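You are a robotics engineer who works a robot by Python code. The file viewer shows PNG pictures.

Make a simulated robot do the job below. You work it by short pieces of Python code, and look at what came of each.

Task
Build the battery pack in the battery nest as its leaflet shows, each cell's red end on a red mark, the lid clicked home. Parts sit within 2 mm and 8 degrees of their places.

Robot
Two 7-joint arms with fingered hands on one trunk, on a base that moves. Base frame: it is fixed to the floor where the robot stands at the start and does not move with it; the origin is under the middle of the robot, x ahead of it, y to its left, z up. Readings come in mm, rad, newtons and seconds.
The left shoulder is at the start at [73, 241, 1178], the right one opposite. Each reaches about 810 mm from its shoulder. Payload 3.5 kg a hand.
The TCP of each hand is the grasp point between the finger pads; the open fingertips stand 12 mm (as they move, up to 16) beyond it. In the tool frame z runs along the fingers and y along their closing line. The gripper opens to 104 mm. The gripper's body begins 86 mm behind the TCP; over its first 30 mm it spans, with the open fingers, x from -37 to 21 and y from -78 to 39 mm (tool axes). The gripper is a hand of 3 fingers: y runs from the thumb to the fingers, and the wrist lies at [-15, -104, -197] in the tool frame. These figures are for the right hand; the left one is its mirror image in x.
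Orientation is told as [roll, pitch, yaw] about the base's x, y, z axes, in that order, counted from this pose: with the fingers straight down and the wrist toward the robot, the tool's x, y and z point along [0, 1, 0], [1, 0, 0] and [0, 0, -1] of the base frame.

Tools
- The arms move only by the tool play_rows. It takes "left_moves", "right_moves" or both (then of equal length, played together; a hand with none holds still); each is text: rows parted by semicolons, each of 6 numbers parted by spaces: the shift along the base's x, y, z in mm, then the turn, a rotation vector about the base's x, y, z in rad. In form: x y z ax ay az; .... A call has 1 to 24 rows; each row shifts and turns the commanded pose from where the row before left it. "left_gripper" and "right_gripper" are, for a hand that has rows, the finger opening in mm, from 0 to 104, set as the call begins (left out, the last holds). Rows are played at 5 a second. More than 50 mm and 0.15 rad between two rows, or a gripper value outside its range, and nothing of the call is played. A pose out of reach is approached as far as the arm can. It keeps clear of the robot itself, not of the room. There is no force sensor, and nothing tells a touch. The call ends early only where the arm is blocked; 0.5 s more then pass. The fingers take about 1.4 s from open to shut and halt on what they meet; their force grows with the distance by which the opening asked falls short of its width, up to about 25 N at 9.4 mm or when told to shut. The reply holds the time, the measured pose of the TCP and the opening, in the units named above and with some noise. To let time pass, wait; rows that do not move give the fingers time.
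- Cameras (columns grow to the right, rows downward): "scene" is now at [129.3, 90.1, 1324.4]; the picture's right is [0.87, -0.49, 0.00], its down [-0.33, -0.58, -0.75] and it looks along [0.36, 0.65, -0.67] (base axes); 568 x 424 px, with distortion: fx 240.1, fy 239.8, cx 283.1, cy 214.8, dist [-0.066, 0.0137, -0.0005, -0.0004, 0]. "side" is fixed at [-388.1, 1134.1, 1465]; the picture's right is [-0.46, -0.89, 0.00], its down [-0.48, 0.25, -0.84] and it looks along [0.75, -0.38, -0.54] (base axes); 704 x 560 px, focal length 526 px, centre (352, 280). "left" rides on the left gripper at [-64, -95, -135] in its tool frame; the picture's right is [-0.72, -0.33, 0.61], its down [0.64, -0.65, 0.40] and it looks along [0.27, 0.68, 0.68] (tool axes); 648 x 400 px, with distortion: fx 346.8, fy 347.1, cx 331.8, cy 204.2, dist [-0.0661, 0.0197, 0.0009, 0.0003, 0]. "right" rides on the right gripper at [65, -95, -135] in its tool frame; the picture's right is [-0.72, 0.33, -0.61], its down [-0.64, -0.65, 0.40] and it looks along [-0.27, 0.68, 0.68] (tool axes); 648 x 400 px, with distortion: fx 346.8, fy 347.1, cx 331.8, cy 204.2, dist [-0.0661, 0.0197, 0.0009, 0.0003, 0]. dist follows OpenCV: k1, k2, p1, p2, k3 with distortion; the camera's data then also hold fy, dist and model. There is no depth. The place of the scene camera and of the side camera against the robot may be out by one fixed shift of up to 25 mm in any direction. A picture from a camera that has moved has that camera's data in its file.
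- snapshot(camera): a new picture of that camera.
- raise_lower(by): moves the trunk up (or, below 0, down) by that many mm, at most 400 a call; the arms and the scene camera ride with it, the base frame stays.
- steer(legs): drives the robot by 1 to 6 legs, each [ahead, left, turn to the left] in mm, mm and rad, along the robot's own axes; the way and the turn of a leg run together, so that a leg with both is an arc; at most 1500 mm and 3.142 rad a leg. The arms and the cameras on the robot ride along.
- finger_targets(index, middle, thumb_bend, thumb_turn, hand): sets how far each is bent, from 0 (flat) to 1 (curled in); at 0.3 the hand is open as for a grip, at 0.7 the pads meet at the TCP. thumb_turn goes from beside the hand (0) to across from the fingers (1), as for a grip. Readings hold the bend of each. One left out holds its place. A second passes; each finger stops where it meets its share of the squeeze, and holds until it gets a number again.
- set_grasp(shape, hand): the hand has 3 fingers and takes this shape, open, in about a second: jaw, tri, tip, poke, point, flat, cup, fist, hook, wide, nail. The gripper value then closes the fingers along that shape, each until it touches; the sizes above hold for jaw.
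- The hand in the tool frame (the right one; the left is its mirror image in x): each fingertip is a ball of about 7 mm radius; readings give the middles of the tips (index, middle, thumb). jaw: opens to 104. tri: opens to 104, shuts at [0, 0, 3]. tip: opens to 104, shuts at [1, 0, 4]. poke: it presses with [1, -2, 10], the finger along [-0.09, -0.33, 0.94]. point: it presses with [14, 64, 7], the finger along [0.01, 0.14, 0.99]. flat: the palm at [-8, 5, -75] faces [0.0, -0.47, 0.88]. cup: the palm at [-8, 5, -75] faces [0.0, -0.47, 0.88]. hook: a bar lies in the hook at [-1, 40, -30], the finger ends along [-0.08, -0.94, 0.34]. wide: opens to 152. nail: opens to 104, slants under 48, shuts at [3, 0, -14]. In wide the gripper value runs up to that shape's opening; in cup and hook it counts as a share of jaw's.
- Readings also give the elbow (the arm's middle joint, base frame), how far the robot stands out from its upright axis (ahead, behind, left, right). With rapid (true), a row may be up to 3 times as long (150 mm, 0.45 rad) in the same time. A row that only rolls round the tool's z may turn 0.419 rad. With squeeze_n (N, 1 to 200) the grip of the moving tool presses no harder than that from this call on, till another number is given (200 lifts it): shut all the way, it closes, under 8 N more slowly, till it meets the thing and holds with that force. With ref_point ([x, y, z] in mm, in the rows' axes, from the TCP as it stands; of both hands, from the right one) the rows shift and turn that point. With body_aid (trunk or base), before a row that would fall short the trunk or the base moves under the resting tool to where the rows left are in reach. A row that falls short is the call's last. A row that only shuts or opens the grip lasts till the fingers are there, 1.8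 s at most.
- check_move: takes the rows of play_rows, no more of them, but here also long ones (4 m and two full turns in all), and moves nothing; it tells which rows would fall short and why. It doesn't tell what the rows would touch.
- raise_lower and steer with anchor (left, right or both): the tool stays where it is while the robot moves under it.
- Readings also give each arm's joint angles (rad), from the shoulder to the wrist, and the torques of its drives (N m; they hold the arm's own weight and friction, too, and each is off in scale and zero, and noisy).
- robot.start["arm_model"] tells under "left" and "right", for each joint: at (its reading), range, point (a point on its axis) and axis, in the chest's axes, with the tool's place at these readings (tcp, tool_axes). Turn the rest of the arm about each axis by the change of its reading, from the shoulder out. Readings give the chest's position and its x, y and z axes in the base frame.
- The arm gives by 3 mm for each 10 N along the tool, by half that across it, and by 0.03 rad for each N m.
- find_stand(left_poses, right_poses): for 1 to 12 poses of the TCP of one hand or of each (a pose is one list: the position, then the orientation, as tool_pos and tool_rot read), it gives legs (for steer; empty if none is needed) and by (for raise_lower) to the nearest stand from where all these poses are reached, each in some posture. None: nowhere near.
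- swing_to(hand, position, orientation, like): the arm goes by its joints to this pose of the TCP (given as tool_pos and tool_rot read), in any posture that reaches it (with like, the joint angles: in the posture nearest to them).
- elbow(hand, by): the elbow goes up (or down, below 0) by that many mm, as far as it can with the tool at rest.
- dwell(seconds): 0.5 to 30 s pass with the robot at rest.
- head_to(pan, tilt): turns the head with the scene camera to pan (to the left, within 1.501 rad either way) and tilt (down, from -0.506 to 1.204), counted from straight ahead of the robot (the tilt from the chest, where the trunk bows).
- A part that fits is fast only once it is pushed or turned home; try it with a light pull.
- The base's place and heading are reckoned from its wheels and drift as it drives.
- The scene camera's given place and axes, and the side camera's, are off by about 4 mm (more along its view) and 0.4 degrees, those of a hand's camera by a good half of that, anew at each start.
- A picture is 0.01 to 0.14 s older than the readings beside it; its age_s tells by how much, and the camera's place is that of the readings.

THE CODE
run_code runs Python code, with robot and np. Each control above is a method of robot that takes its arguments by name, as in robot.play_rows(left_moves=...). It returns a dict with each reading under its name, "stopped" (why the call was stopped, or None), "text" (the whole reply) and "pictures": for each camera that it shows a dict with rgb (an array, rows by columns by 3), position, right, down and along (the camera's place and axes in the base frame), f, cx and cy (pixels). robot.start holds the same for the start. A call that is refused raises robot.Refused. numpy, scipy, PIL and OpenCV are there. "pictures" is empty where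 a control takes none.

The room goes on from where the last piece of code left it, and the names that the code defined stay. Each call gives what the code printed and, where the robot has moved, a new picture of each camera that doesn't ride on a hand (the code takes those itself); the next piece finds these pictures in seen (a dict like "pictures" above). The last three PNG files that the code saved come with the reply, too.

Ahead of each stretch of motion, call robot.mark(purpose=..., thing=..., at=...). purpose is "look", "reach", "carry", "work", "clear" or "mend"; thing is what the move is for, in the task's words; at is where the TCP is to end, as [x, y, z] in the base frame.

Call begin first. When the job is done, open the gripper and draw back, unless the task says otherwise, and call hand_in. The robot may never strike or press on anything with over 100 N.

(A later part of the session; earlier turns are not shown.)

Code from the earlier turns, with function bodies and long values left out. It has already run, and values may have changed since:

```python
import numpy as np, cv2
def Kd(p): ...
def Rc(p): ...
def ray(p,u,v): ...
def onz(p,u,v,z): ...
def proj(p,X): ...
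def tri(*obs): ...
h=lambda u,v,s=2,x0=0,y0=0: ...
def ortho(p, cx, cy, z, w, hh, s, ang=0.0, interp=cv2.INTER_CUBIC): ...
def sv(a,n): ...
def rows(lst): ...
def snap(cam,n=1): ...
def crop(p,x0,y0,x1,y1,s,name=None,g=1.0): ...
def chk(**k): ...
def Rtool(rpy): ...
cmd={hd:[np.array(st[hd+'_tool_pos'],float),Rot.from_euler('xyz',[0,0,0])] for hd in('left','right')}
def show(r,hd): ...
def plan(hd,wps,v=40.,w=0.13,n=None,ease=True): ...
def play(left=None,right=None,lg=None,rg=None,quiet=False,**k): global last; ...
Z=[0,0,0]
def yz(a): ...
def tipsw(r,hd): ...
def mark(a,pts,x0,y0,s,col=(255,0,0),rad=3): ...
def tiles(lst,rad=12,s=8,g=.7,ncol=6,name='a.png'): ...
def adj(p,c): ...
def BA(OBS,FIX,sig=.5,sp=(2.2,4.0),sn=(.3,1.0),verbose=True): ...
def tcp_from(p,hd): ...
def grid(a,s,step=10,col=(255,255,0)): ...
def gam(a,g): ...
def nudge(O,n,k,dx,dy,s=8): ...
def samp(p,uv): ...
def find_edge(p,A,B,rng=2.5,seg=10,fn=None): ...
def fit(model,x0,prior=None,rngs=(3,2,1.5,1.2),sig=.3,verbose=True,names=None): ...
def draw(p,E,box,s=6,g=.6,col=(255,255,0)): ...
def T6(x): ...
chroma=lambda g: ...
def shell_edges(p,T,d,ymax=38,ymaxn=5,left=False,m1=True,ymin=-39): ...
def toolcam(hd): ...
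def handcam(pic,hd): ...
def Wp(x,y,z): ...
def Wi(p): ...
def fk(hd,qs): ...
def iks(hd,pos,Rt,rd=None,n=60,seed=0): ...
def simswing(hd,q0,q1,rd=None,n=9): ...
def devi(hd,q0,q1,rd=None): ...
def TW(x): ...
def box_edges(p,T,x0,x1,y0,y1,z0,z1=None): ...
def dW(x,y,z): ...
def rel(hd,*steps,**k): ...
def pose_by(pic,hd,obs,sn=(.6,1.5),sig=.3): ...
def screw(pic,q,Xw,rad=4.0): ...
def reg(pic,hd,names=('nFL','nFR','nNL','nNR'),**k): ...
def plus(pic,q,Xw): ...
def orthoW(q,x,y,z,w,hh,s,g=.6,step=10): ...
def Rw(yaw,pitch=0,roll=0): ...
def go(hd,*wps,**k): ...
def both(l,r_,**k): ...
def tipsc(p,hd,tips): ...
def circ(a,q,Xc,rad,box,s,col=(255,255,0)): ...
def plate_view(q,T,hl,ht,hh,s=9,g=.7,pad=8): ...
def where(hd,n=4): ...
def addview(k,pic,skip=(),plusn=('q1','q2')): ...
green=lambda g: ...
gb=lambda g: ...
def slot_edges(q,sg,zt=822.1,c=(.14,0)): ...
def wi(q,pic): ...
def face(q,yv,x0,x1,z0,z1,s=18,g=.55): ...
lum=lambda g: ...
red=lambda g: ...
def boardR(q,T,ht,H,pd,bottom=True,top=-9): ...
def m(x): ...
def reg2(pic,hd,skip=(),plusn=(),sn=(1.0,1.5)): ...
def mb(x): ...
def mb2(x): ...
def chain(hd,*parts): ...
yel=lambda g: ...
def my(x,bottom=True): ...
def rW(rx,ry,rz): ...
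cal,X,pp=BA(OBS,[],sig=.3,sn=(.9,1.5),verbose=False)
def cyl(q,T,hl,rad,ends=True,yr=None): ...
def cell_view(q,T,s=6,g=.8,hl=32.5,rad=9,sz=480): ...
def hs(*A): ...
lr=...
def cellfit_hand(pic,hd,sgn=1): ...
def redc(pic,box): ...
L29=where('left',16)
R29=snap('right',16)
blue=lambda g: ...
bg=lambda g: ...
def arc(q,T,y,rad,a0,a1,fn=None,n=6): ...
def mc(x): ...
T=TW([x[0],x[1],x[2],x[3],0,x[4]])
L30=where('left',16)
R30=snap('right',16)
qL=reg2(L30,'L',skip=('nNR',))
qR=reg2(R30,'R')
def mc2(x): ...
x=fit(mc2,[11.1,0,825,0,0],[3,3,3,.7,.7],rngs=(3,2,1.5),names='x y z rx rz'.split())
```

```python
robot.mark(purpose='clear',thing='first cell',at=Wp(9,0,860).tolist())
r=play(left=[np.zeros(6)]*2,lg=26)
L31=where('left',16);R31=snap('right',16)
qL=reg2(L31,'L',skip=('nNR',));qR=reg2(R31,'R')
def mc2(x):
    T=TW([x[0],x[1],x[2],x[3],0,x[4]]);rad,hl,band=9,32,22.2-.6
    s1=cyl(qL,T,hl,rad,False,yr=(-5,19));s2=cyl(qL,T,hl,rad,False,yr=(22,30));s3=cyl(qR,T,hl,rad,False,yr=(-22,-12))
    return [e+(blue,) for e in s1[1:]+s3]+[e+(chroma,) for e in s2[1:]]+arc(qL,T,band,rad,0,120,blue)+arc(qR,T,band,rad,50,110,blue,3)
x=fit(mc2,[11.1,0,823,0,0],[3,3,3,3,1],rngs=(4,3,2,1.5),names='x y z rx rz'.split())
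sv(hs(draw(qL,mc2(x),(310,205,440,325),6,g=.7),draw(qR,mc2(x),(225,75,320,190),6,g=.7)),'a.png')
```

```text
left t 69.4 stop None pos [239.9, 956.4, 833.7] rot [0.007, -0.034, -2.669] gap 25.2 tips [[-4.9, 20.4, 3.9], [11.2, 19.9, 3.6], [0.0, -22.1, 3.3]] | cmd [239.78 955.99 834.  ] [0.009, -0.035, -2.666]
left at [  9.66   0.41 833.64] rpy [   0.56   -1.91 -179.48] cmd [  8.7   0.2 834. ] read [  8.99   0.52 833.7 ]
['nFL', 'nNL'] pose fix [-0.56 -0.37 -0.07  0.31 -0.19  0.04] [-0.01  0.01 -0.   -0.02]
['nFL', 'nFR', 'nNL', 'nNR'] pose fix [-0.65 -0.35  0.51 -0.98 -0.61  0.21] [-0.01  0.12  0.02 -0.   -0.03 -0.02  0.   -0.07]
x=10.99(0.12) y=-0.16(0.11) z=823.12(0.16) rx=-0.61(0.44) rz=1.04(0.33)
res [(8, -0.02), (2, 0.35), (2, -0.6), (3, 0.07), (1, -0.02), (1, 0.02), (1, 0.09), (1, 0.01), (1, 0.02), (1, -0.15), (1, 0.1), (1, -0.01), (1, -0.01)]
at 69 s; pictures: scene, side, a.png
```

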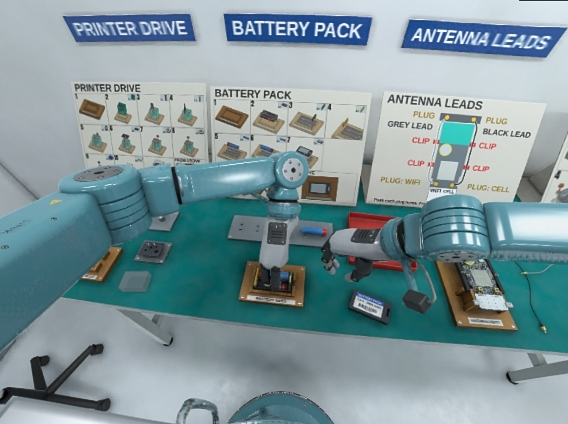

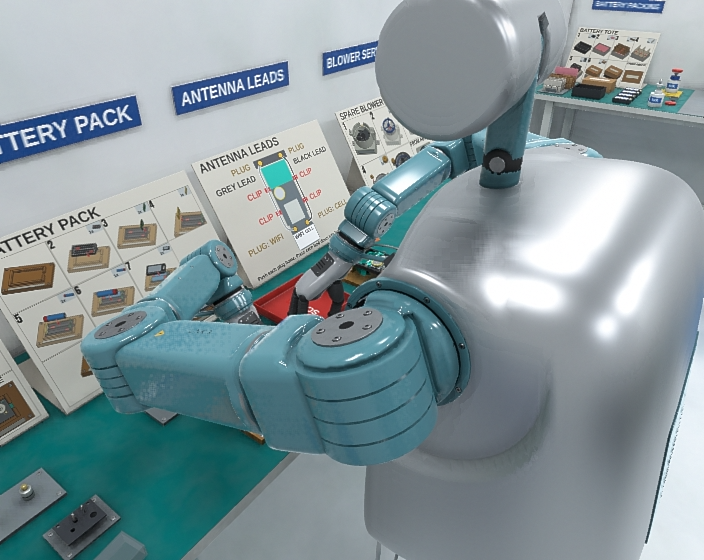

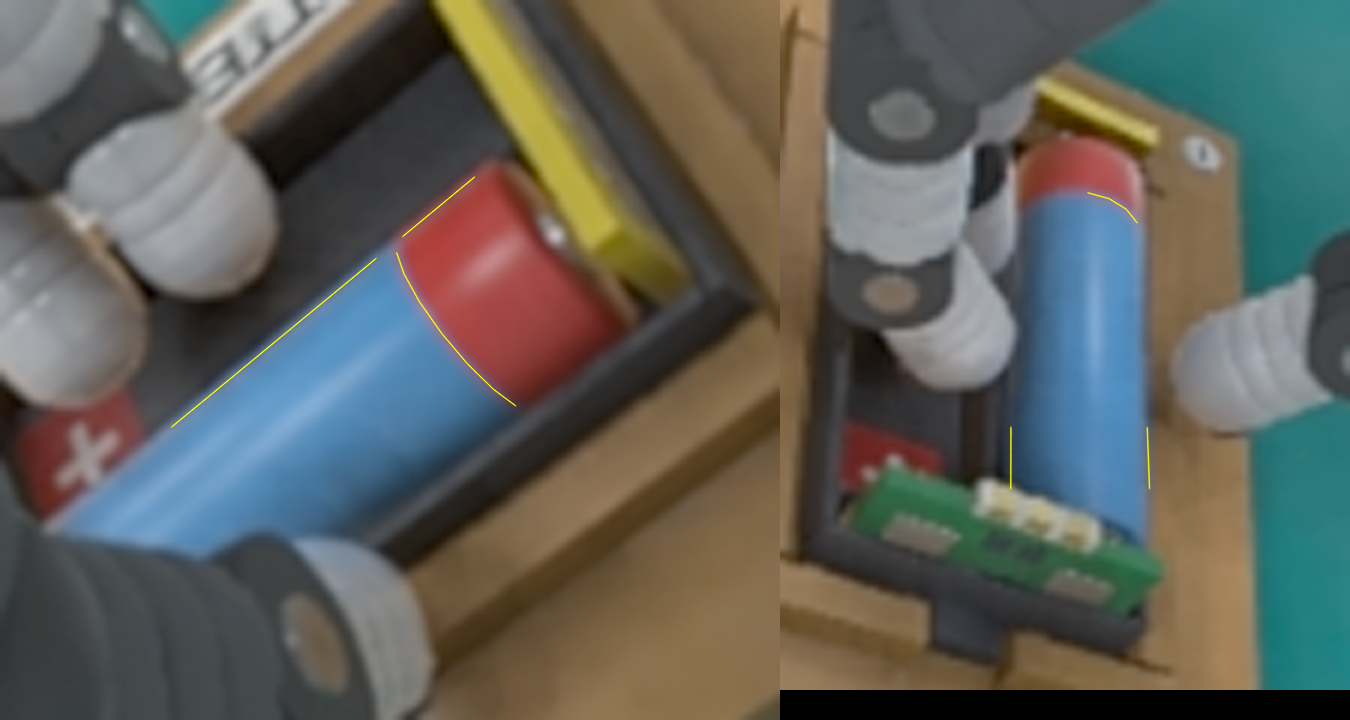

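```python
robot.mark(purpose='reach',thing='second cell',at=Wp(150,-85,821).tolist())
lr=chain('left',([((9,0,852),None)],dict(n=2)),([((5,20,872),(-160,-1)),((0,135,885),(-60,0))],dict(v=32,w=.145)))
rr=chain('right',([((90,-115,875),(22,-1)),((150,-85,846),(0,-2))],dict(n=len(lr)-5)),([((150,-85,821.3),None)],dict(n=5)))
c=chk(left_moves=rows(lr),right_moves=rows(rr));print(len(lr),c)
if c.startswith('every'):
    r=play(left=lr,right=rr,rg=36);print(r['left_joint angles'],r['right_joint angles'])
    R32=where('right',12);L32=where('left',12)
    qR=adj(R32,cal['R']);samp(qR,np.zeros((1,2)));qL=reg2(L32,'L')
    TB=TW([149.8,-85,814.5,0,0,0])
    sv(hs(cell_view(qR,TB,4,sz=700,hl=32),cell_view(qL,TB,8,sz=700,hl=32)),'a.png');crop(L32,340,40,490,240,5,'b.png',g=.6)
```

```text
19 every row is in reach
left t 73.6 stop None pos [172.2, 1073.0, 884.0] rot [-0.002, 0.001, -0.582] gap 25.5 tips [[-4.9, 20.4, 3.9], [11.2, 19.9, 3.6], [0.0, -22.1, 3.3]] | cmd [ 171.44 1072.51  885.  ] [-0.0, -0.0, -0.581]
right t 73.6 stop None pos [402.4, 942.7, 819.3] rot [0.005, -0.034, 0.47] gap 35.9 tips [[5.6, 25.2, 4.4], [-10.5, 24.6, 4.2], [-0.1, -26.5, 2.6]] | cmd [404.3  943.36 821.3 ] [0.0, -0.035, 0.466]
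[1.234, 1.196, -1.396, 2.25, 1.262, -0.822, 0.002] [1.344, 0.328, -1.646, 1.639, 0.511, -1.306, 1.511]
right at [149.11 -84.24 819.95] rpy [ 0.28 -1.88  0.3 ] cmd [150.  -85.  821.3] read [148.01 -84.74 819.3 ]
left at [  0.82 134.76 884.65] rpy [ -0.08   0.09 -59.93] cmd [  0. 135. 885.] read [  0.9 135.1 884. ]
['nFL', 'nFR', 'nNL', 'nNR'] pose fix [ 0.07  0.29 -0.59 -0.53  0.25 -0.28] [-0.03 -0.08 -0.01  0.17  0.03  0.04  0.01 -0.11]
at 74 s; pictures: scene, side, a.png, b.png
```

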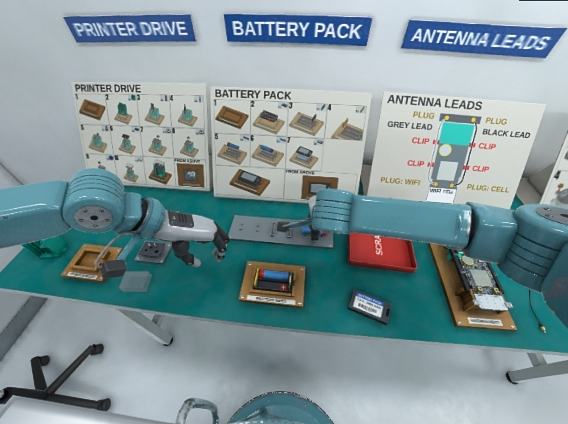

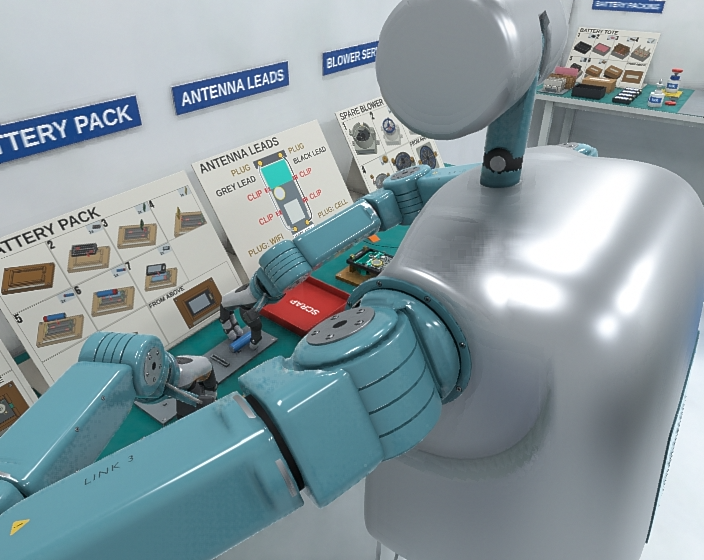

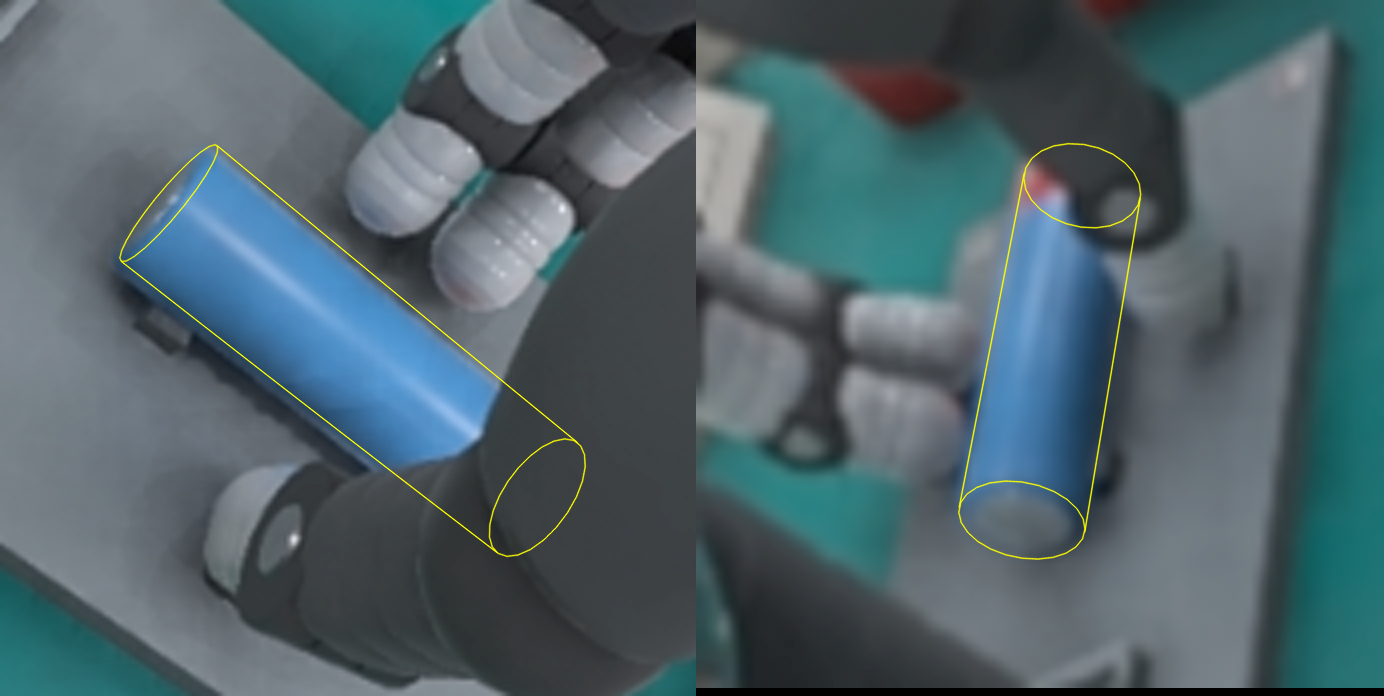

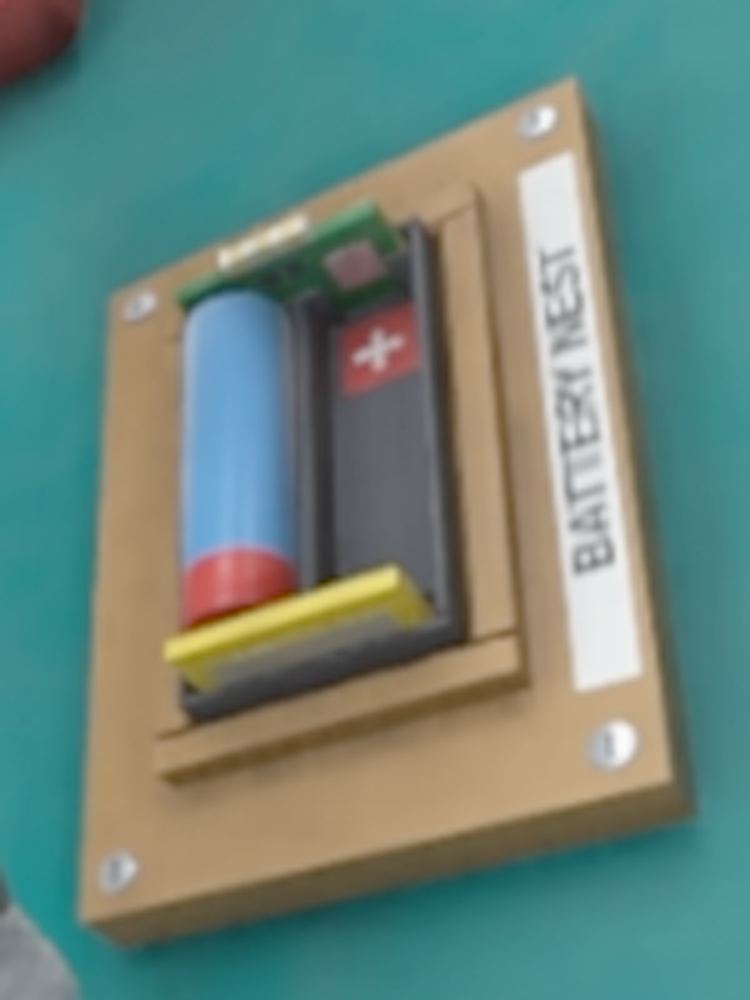

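```python
r=play(right=[np.zeros(6)],rg=0,squeeze_n=10)
robot.mark(purpose='carry',thing='second cell',at=Wp(-11.7,0,837).tolist())
rr=chain('right',([((150,-85,836),None)],dict(n=2)),([((125,-75,866),(0,-5)),((15,-10,868),(0,-16)),((-11.5,0,853),(0,-17))],dict(v=30)))
c=chk(right_moves=rows(rr));print(len(rr),c)
r=play(right=rr[:2])
if 8<r['right_finger_gap']<20 and c.startswith('every'):
    r=play(right=rr[2:])
    R33=where('right',16);L33=snap('left',16)
    crop(R33,130,140,410,400,4,'a.png',g=.7);crop(L33,320,20,490,240,5,'b.png',g=.7)
```

```text
right t 75.1 stop None pos [402.8, 942.7, 819.8] rot [0.005, -0.036, 0.472] gap 14.5 tips [[5.7, 14.4, 4.4], [-11.1, 13.2, 3.5], [-0.3, -16.5, 2.8]] | cmd [404.3  943.36 821.3 ] [0.0, -0.035, 0.466]
11 right hand would fall short: row 11 (row 11: the arm would meet the robot's body; short by 8.0 mm and 0.0 rad; the last pose is in reach with the trunk moved by 50.0 mm)
right t 76.0 stop None pos [402.9, 943.6, 835.8] rot [0.004, -0.034, 0.472] gap 13.4 tips [[5.9, 13.8, 4.4], [-11.0, 12.7, 4.1], [-0.3, -16.5, 2.8]] | cmd [404.3  943.36 836.  ] [0.0, -0.035, 0.466]
at 76 s; pictures: scene, side
```

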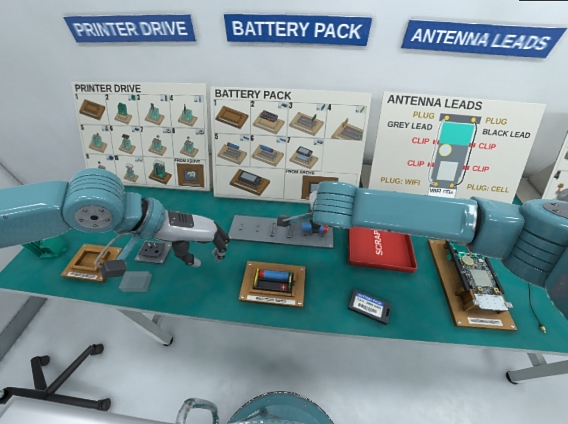

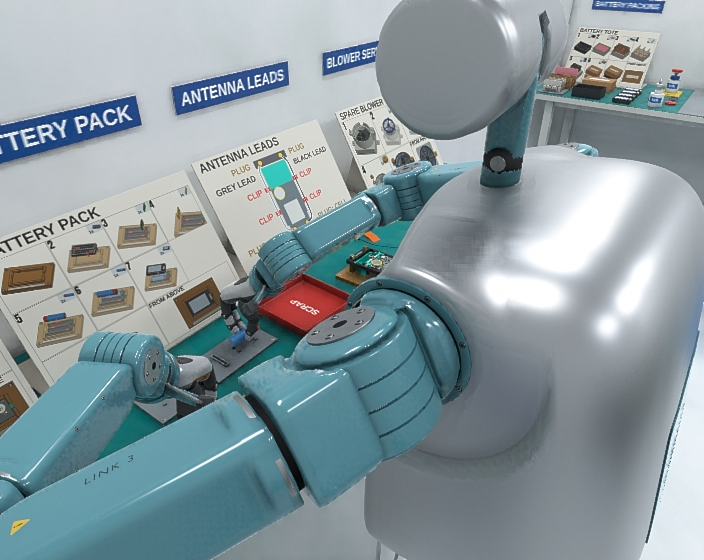

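```python
for pt in(-16,-15,-14,-13,-12,-10):
    rr=chain('right',([((125,-75,866),(0,-5)),((15,-10,868),(0,pt+1)),((-11.5,0,853),(0,pt))],dict(v=30)),([((-13,0,834),None)],dict(n=3)))
    print(pt,chk(right_moves=rows(rr)))
```

```text
-16 right hand would fall short: row 9 (row 9: the arm would meet the robot's body; short by 7.0 mm and 0.0 rad; the last pose is in reach with the trunk moved by 50.0 mm)
-15 right hand would fall short: row 9 (row 9: the arm would meet the robot's body; short by 4.0 mm and 0.0 rad; the last pose is in reach with the trunk moved by 50.0 mm)
-14 every row is in reach
-13 every row is in reach
-12 every row is in reach
-10 every row is in reach
at 76 s; pictures: scene, side
```

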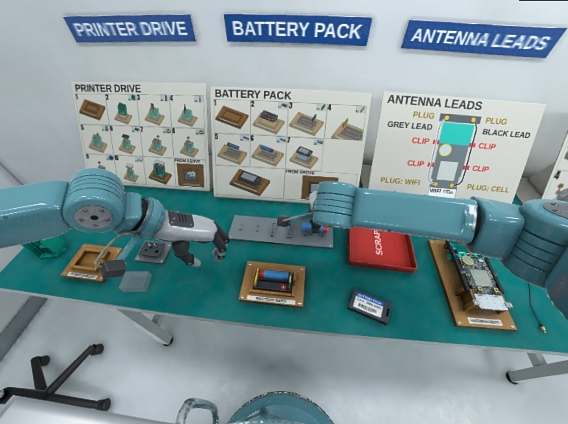

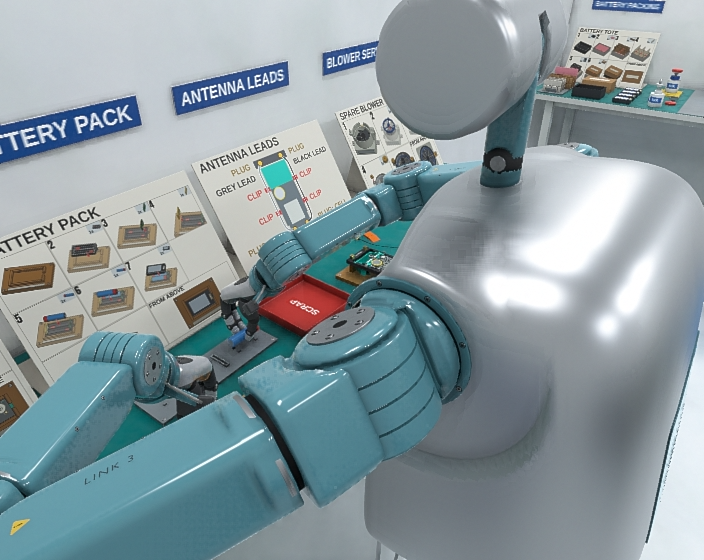

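```python
rr=chain('right',([((125,-75,866),(0,-4)),((15,-10,868),(0,-11)),((-10.5,0,852),(0,-12))],dict(v=30)))
r=play(right=rr)
R33=where('right',16);L33=snap('left',16)
crop(R33,130,140,410,400,4,'a.png',g=.7);crop(L33,320,20,490,240,5,'b.png',g=.7);
```

```text
right t 78.3 stop None pos [221.9, 947.8, 852.1] rot [0.005, -0.207, 0.469] gap 13.8 tips [[5.9, 13.8, 4.4], [-10.1, 12.1, 4.0], [0.4, -16.2, 2.9]] | cmd [222.72 947.18 852.  ] [0.0, -0.209, 0.466]
right at [-10.53   0.41 850.44] rpy [  0.12 -11.82   0.12] cmd [-10.5  -0.  852. ] read [-10.95   0.92 852.1 ]
at 78 s; pictures: scene, side, a.png, b.png
```

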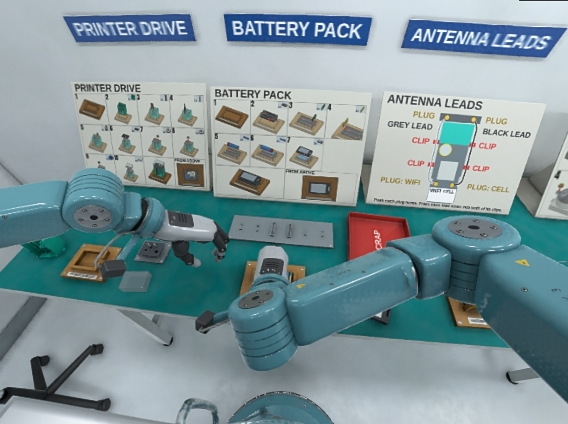

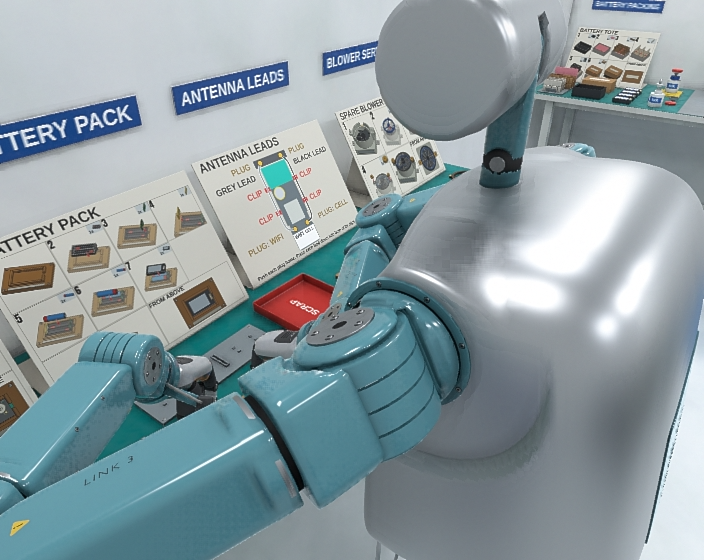

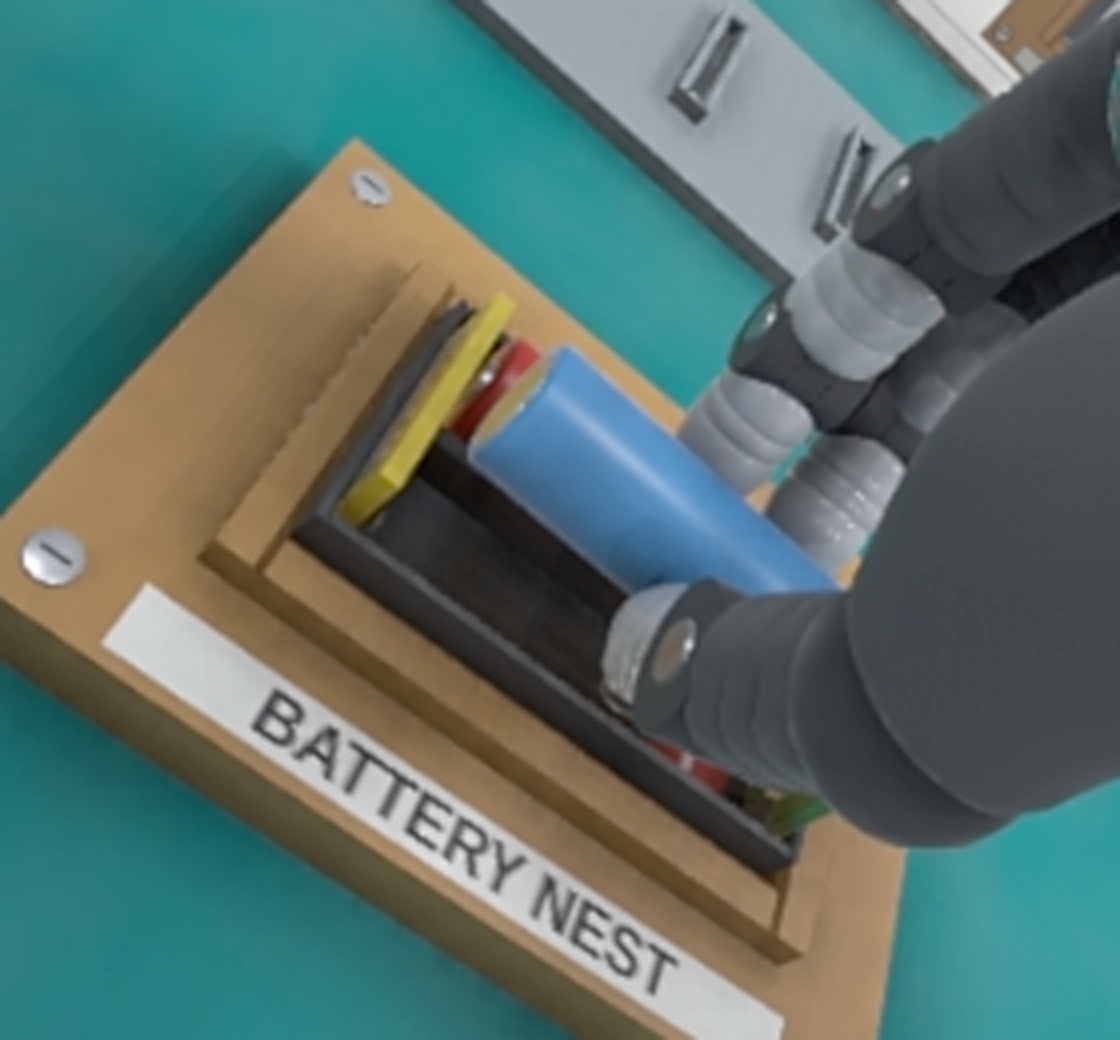

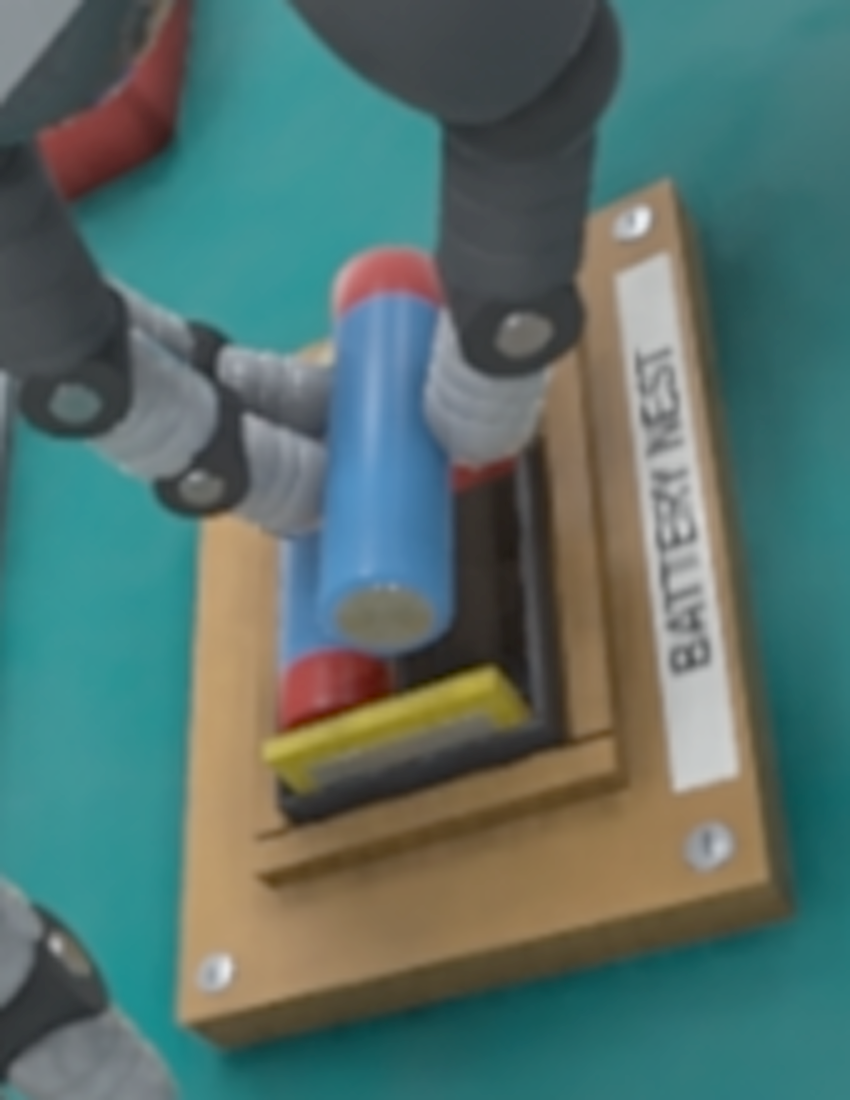

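```python
qR=reg2(R33,'R',skip=('nFR','nNR'));qL=reg2(L33,'L',skip=('nFR',))
def mB(x,disc=True):
    T=TW([x[0],x[1],x[2],x[3],0,x[4]]);rad,hl,band=9,32,21.6
    s1=cyl(qR,T,hl,rad,False,yr=(12,29));s3=cyl(qL,T,hl,rad,False,yr=(-20,-2));s4=cyl(qL,T,hl,rad,False,yr=(18,29))
    E=[e+(blue,) for e in s1]+[s3[0]+(blue,),s3[1]+(blue,)][1:]+[s4[0]+(blue,),s4[1]+(blue,)]+arc(qL,T,-band,rad,60,130,blue,3)
    if disc: E+=arc(qL,T,hl,x[5],0,360,blue,10)+arc(qR,T,hl,x[5],75,200,blue,4)
    return E
x=fit(mB,[-11,0,845,0,0,6.5],[3,3,3,5,5,1],rngs=(5,3,2,1.5),names='x y z rx rz rd'.split())
T=TW([x[0],x[1],x[2],x[3],0,x[4]]);xB=x.copy()
sv(hs(draw(qR,mB(x),(225,205,355,325),6,g=.7),draw(qL,mB(x)+arc(qL,T,-32,9,30,150,n=12),(360,60,430,160),7,g=.7)),'a.png')
```

```text
['nFL', 'nNL'] pose fix [ 0.95 -0.26 -0.45  0.14  0.65  0.24] [ 0.04 -0.02 -0.02  0.01]
['nFL', 'nNL', 'nNR'] pose fix [ 0.1   0.23 -0.92 -0.66 -0.18  0.22] [-0.09  0.03  0.07 -0.05  0.01  0.04]
x=-11.53(0.20) y=0.62(0.11) z=846.00(0.13) rx=1.39(0.27) rz=-1.84(0.41) rd=6.78(0.11)
res [(6, 0.06), (6, -0.11), None, (2, 0.09), (2, 0.1), (1, -0.15), (1, 0.01), (1, -0.01), (1, 0.4), (1, 0.12), (1, -0.08), (1, -0.06), (1, -0.04), (1, 0.02), (1, 0.1), (1, -0.15), (1, -0.3), (1, -0.11), (1, -0.13), (1, -0.08), (1, 0.01), (1, 0.17)]
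at 78 s; pictures: a.png
```

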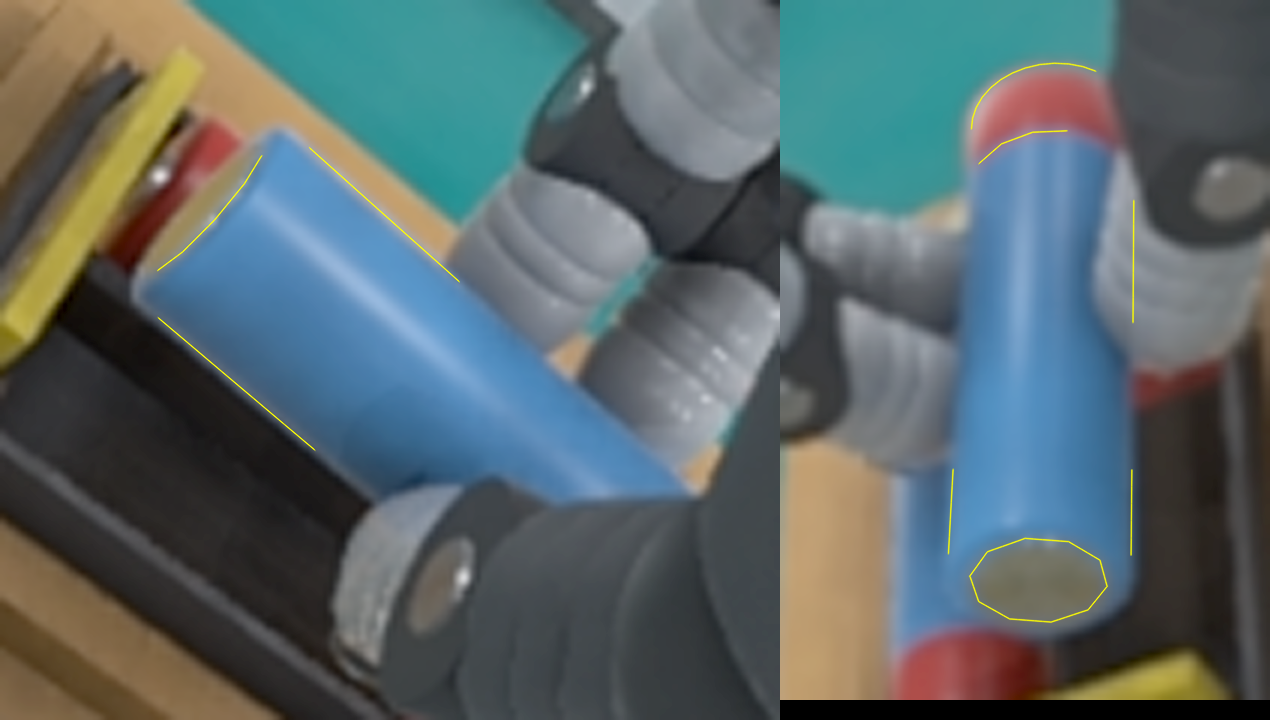

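```python
r=play(right=plan('right',[(cmd['right'][0]+dW(.3,-.4,-5),rW(-1.4,0,1.8)),(cmd['right'][0]+dW(.3,-.4,-14),Z)],v=3.5))
R34=where('right',16);L34=snap('left',16)
qR=reg2(R34,'R',skip=('nFR','nNR'));qL=reg2(L34,'L',skip=('nFR',))
def mB2(x):
    T=TW([x[0],x[1],x[2],x[3],0,x[4]]);rad,hl,band=9,32,21.6
    s1=cyl(qR,T,hl,rad,False,yr=(12,29));s4=cyl(qL,T,hl,rad,False,yr=(14,24))
    return [e+(blue,) for e in s1]+[s4[1]+(blue,)]+arc(qL,T,-band,rad,60,130,blue,3)+arc(qL,T,hl,6.8,50,170,blue,4)+arc(qR,T,hl,6.8,75,200,blue,4)
x=fit(mB2,[-11.2,.1,832,0,0],[3,3,3,1,1],rngs=(3,2,1.5),names='x y z rx rz'.split())
sv(hs(draw(qR,mB2(x),(225,205,355,325),6,g=.7),draw(qL,mB2(x),(360,60,450,180),6,g=.7)),'a.png')
```

```text
right t 79.9 stop None pos [222.2, 946.5, 838.0] rot [-0.02, -0.209, 0.509] gap 13.7 tips [[5.9, 13.8, 4.4], [-10.1, 12.1, 4.0], [0.4, -16.2, 2.9]] | cmd [223.17 946.96 838.  ] [-0.025, -0.209, 0.503]
right at [-10.38   0.32 836.23] rpy [ -1.09 -11.83   2.38] cmd [-10.2  -0.4 838. ] read [-11.27  -0.38 838.  ]
['nFL', 'nNL'] pose fix [ 1.64 -0.35 -0.31  0.25  0.95  0.23] [ 0.05 -0.02 -0.02  0.01]
['nFL', 'nNL'] pose fix [ 0.12  0.31 -0.97 -0.27 -0.02 -0.  ] [-0.05  0.02  0.05 -0.02]
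x=-11.00(0.21) y=-0.17(0.12) z=832.17(0.16) rx=-0.12(0.26) rz=0.35(0.46)
res [(6, 0.33), (6, -0.38), (2, 0.07), (1, -0.1), (1, 0.07), (1, 0.02), (1, 0.06), (1, -0.04), (1, 0.05), (1, 0.14), (1, 0.01), (1, -0.11), (1, -0.03), (1, 0.02)]
at 80 s; pictures: scene, side, a.png
```

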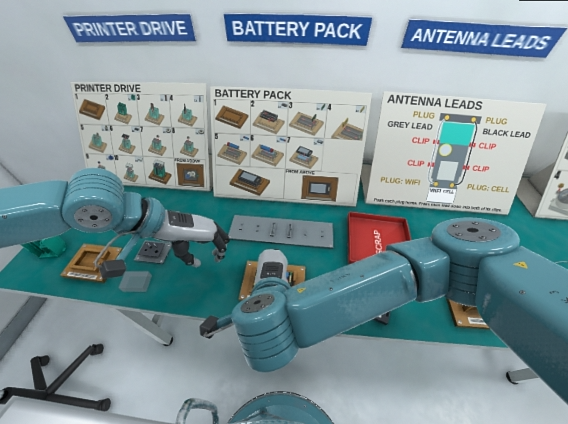

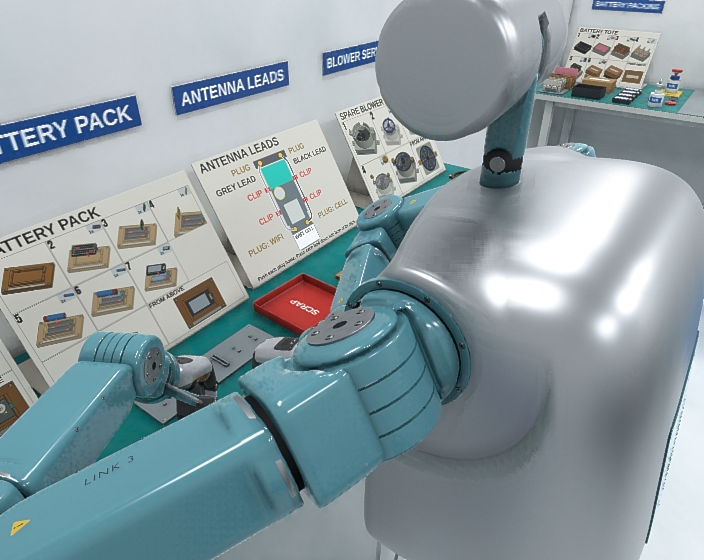

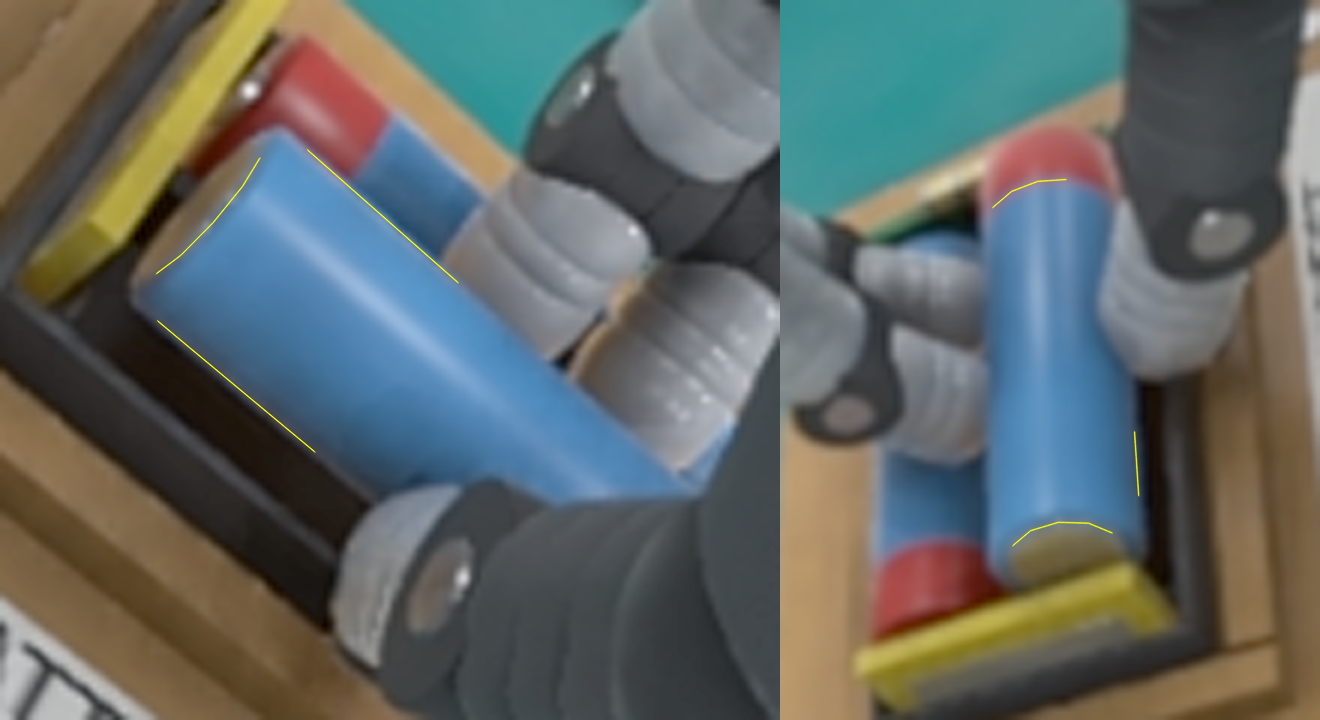

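```python
robot.mark(purpose='clear',thing='second cell',at=Wp(-10,0,860).tolist())
r=play(right=[np.zeros(6)]*2,rg=24)
R35=where('right',16);L35=snap('left',16)
qR=reg2(R35,'R',skip=('nFR','nNR'));qL=reg2(L35,'L',skip=('nFR',))
def mB3(x):
    T=TW([x[0],x[1],x[2],x[3],0,x[4]]);rad,hl,band=9,32,21.6
    s1=cyl(qR,T,hl,rad,False,yr=(12,29));s4=cyl(qL,T,hl,rad,False,yr=(10,20))
    return [s1[1]+(blue,)]+[s4[1]+(blue,)]+arc(qL,T,-band,rad,60,130,blue,3)+arc(qR,T,hl,6.8,75,170,blue,3)
x=fit(mB3,[-10.9,0,823.1,0,0],[3,3,3,1,1],rngs=(3,2,1.5),names='x y z rx rz'.split())
sv(hs(draw(qR,mB3(x),(215,205,355,325),6,g=.7),draw(qL,mB3(x),(360,60,450,180),6,g=.7)),'a.png')
```

```text
right t 81.6 stop None pos [221.0, 947.8, 838.5] rot [-0.018, -0.211, 0.511] gap 24.2 tips [[5.1, 18.0, 3.9], [-9.6, 17.7, 4.4], [-0.6, -19.9, 3.1]] | cmd [223.17 946.96 838.  ] [-0.025, -0.209, 0.503]
right at [-11.88   0.47 838.04] rpy [ -1.06 -11.9    2.43] cmd [-10.2  -0.4 838. ] read [-11.76   1.32 838.5 ]
['nFL', 'nNL'] pose fix [ 1.28 -0.81  0.3   0.18  0.79  0.3 ] [ 0.03  0.   -0.01 -0.01]
['nFL', 'nNL'] pose fix [ 0.14  0.32 -0.75 -0.05 -0.02  0.3 ] [-0.05 -0.02  0.04  0.02]
x=-10.09(0.35) y=0.29(0.23) z=822.27(0.37) rx=-1.29(0.68) rz=-0.38(0.83)
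res [(6, 0.0), (2, -0.18), (1, -0.41), (1, 0.06), (1, 0.38), (1, 0.25), (1, -0.08), (1, -0.18)]
at 82 s; pictures: scene, side, a.png
```

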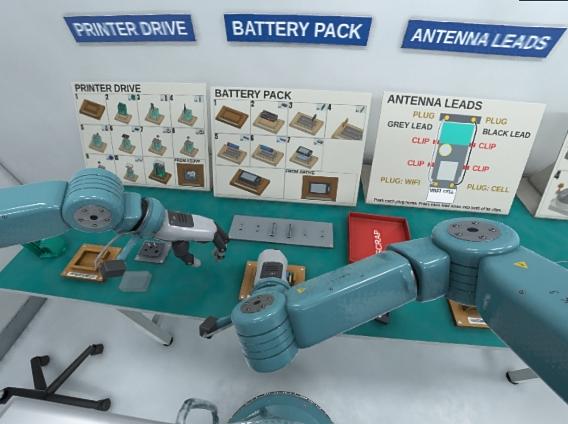

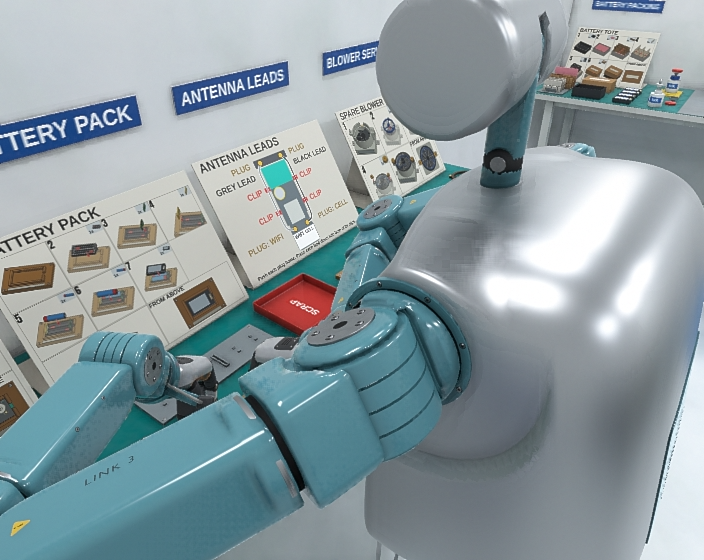

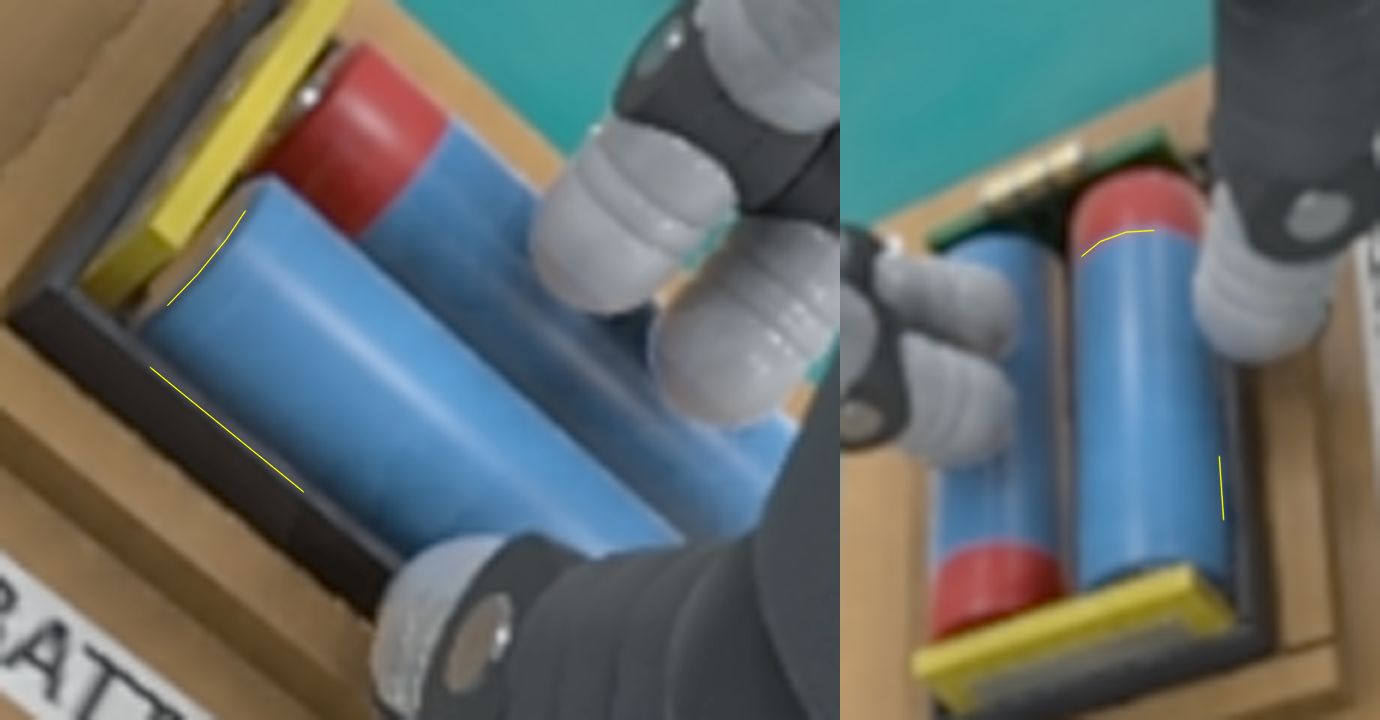

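```python
A=[orthoW(pp[k],-35,-200,813,120,90,6,.7) for k in('L7','R6','R20','L8')]
sv(np.vstack([np.hstack(A[:2]),np.hstack(A[2:])]),'a.png')
```

```text
at 82 s; pictures: a.png
```

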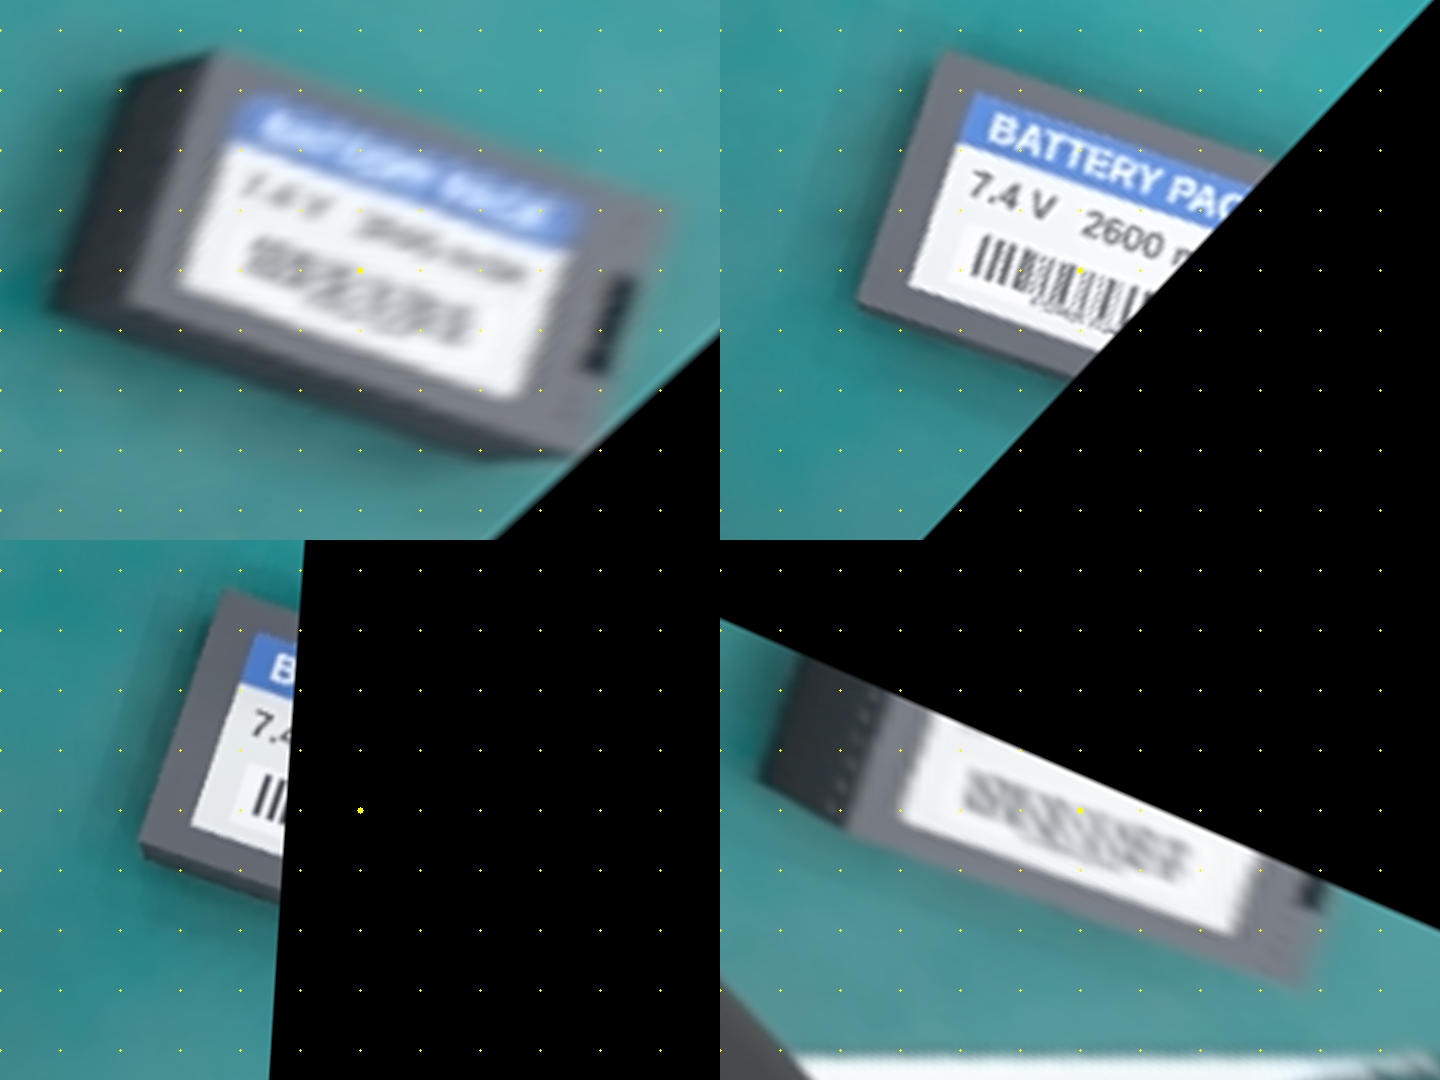

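```python
robot.mark(purpose='reach',thing='lid',at=Wp(-32,-209,813).tolist())
rr=chain('right',([((-10,0,854),None)],dict(n=2)),([((-10,-60,868),(-5,-6)),((-28,-190,862),(-18,-1)),((-31.7,-209.2,835),(-19.3,-.7))],dict(v=35)))
c=chk(right_moves=rows(rr+[np.r_[0,0,-22,Z]]));print(len(rr),c)
if c.startswith('every'):
    r=play(right=rr,rg=64);print(r['right_joint angles'])
    R36=where('right',12);L36=snap('left',24)
    crop(R36,0,0,648,400,2,'a.png',g=.8);crop(L36,340,0,490,240,5,'b.png',g=.6)
```

```text
11 every row is in reach
right t 84.3 stop None pos [297.5, 751.9, 832.8] rot [0.008, -0.014, 0.134] gap 64.4 tips [[5.3, 38.8, 5.2], [-9.9, 38.0, 3.7], [0.1, -40.2, 3.1]] | cmd [297.78 750.76 835.  ] [0.0, -0.012, 0.129]
[1.185, 0.707, -1.73, 2.435, 0.333, -1.874, 2.014]
right at [ -32.23 -209.07  832.47] rpy [  0.45  -0.72 -18.97] cmd [ -31.7 -209.2  835. ] read [ -31.44 -208.06  832.8 ]
at 84 s; pictures: scene, side, a.png, b.png
```

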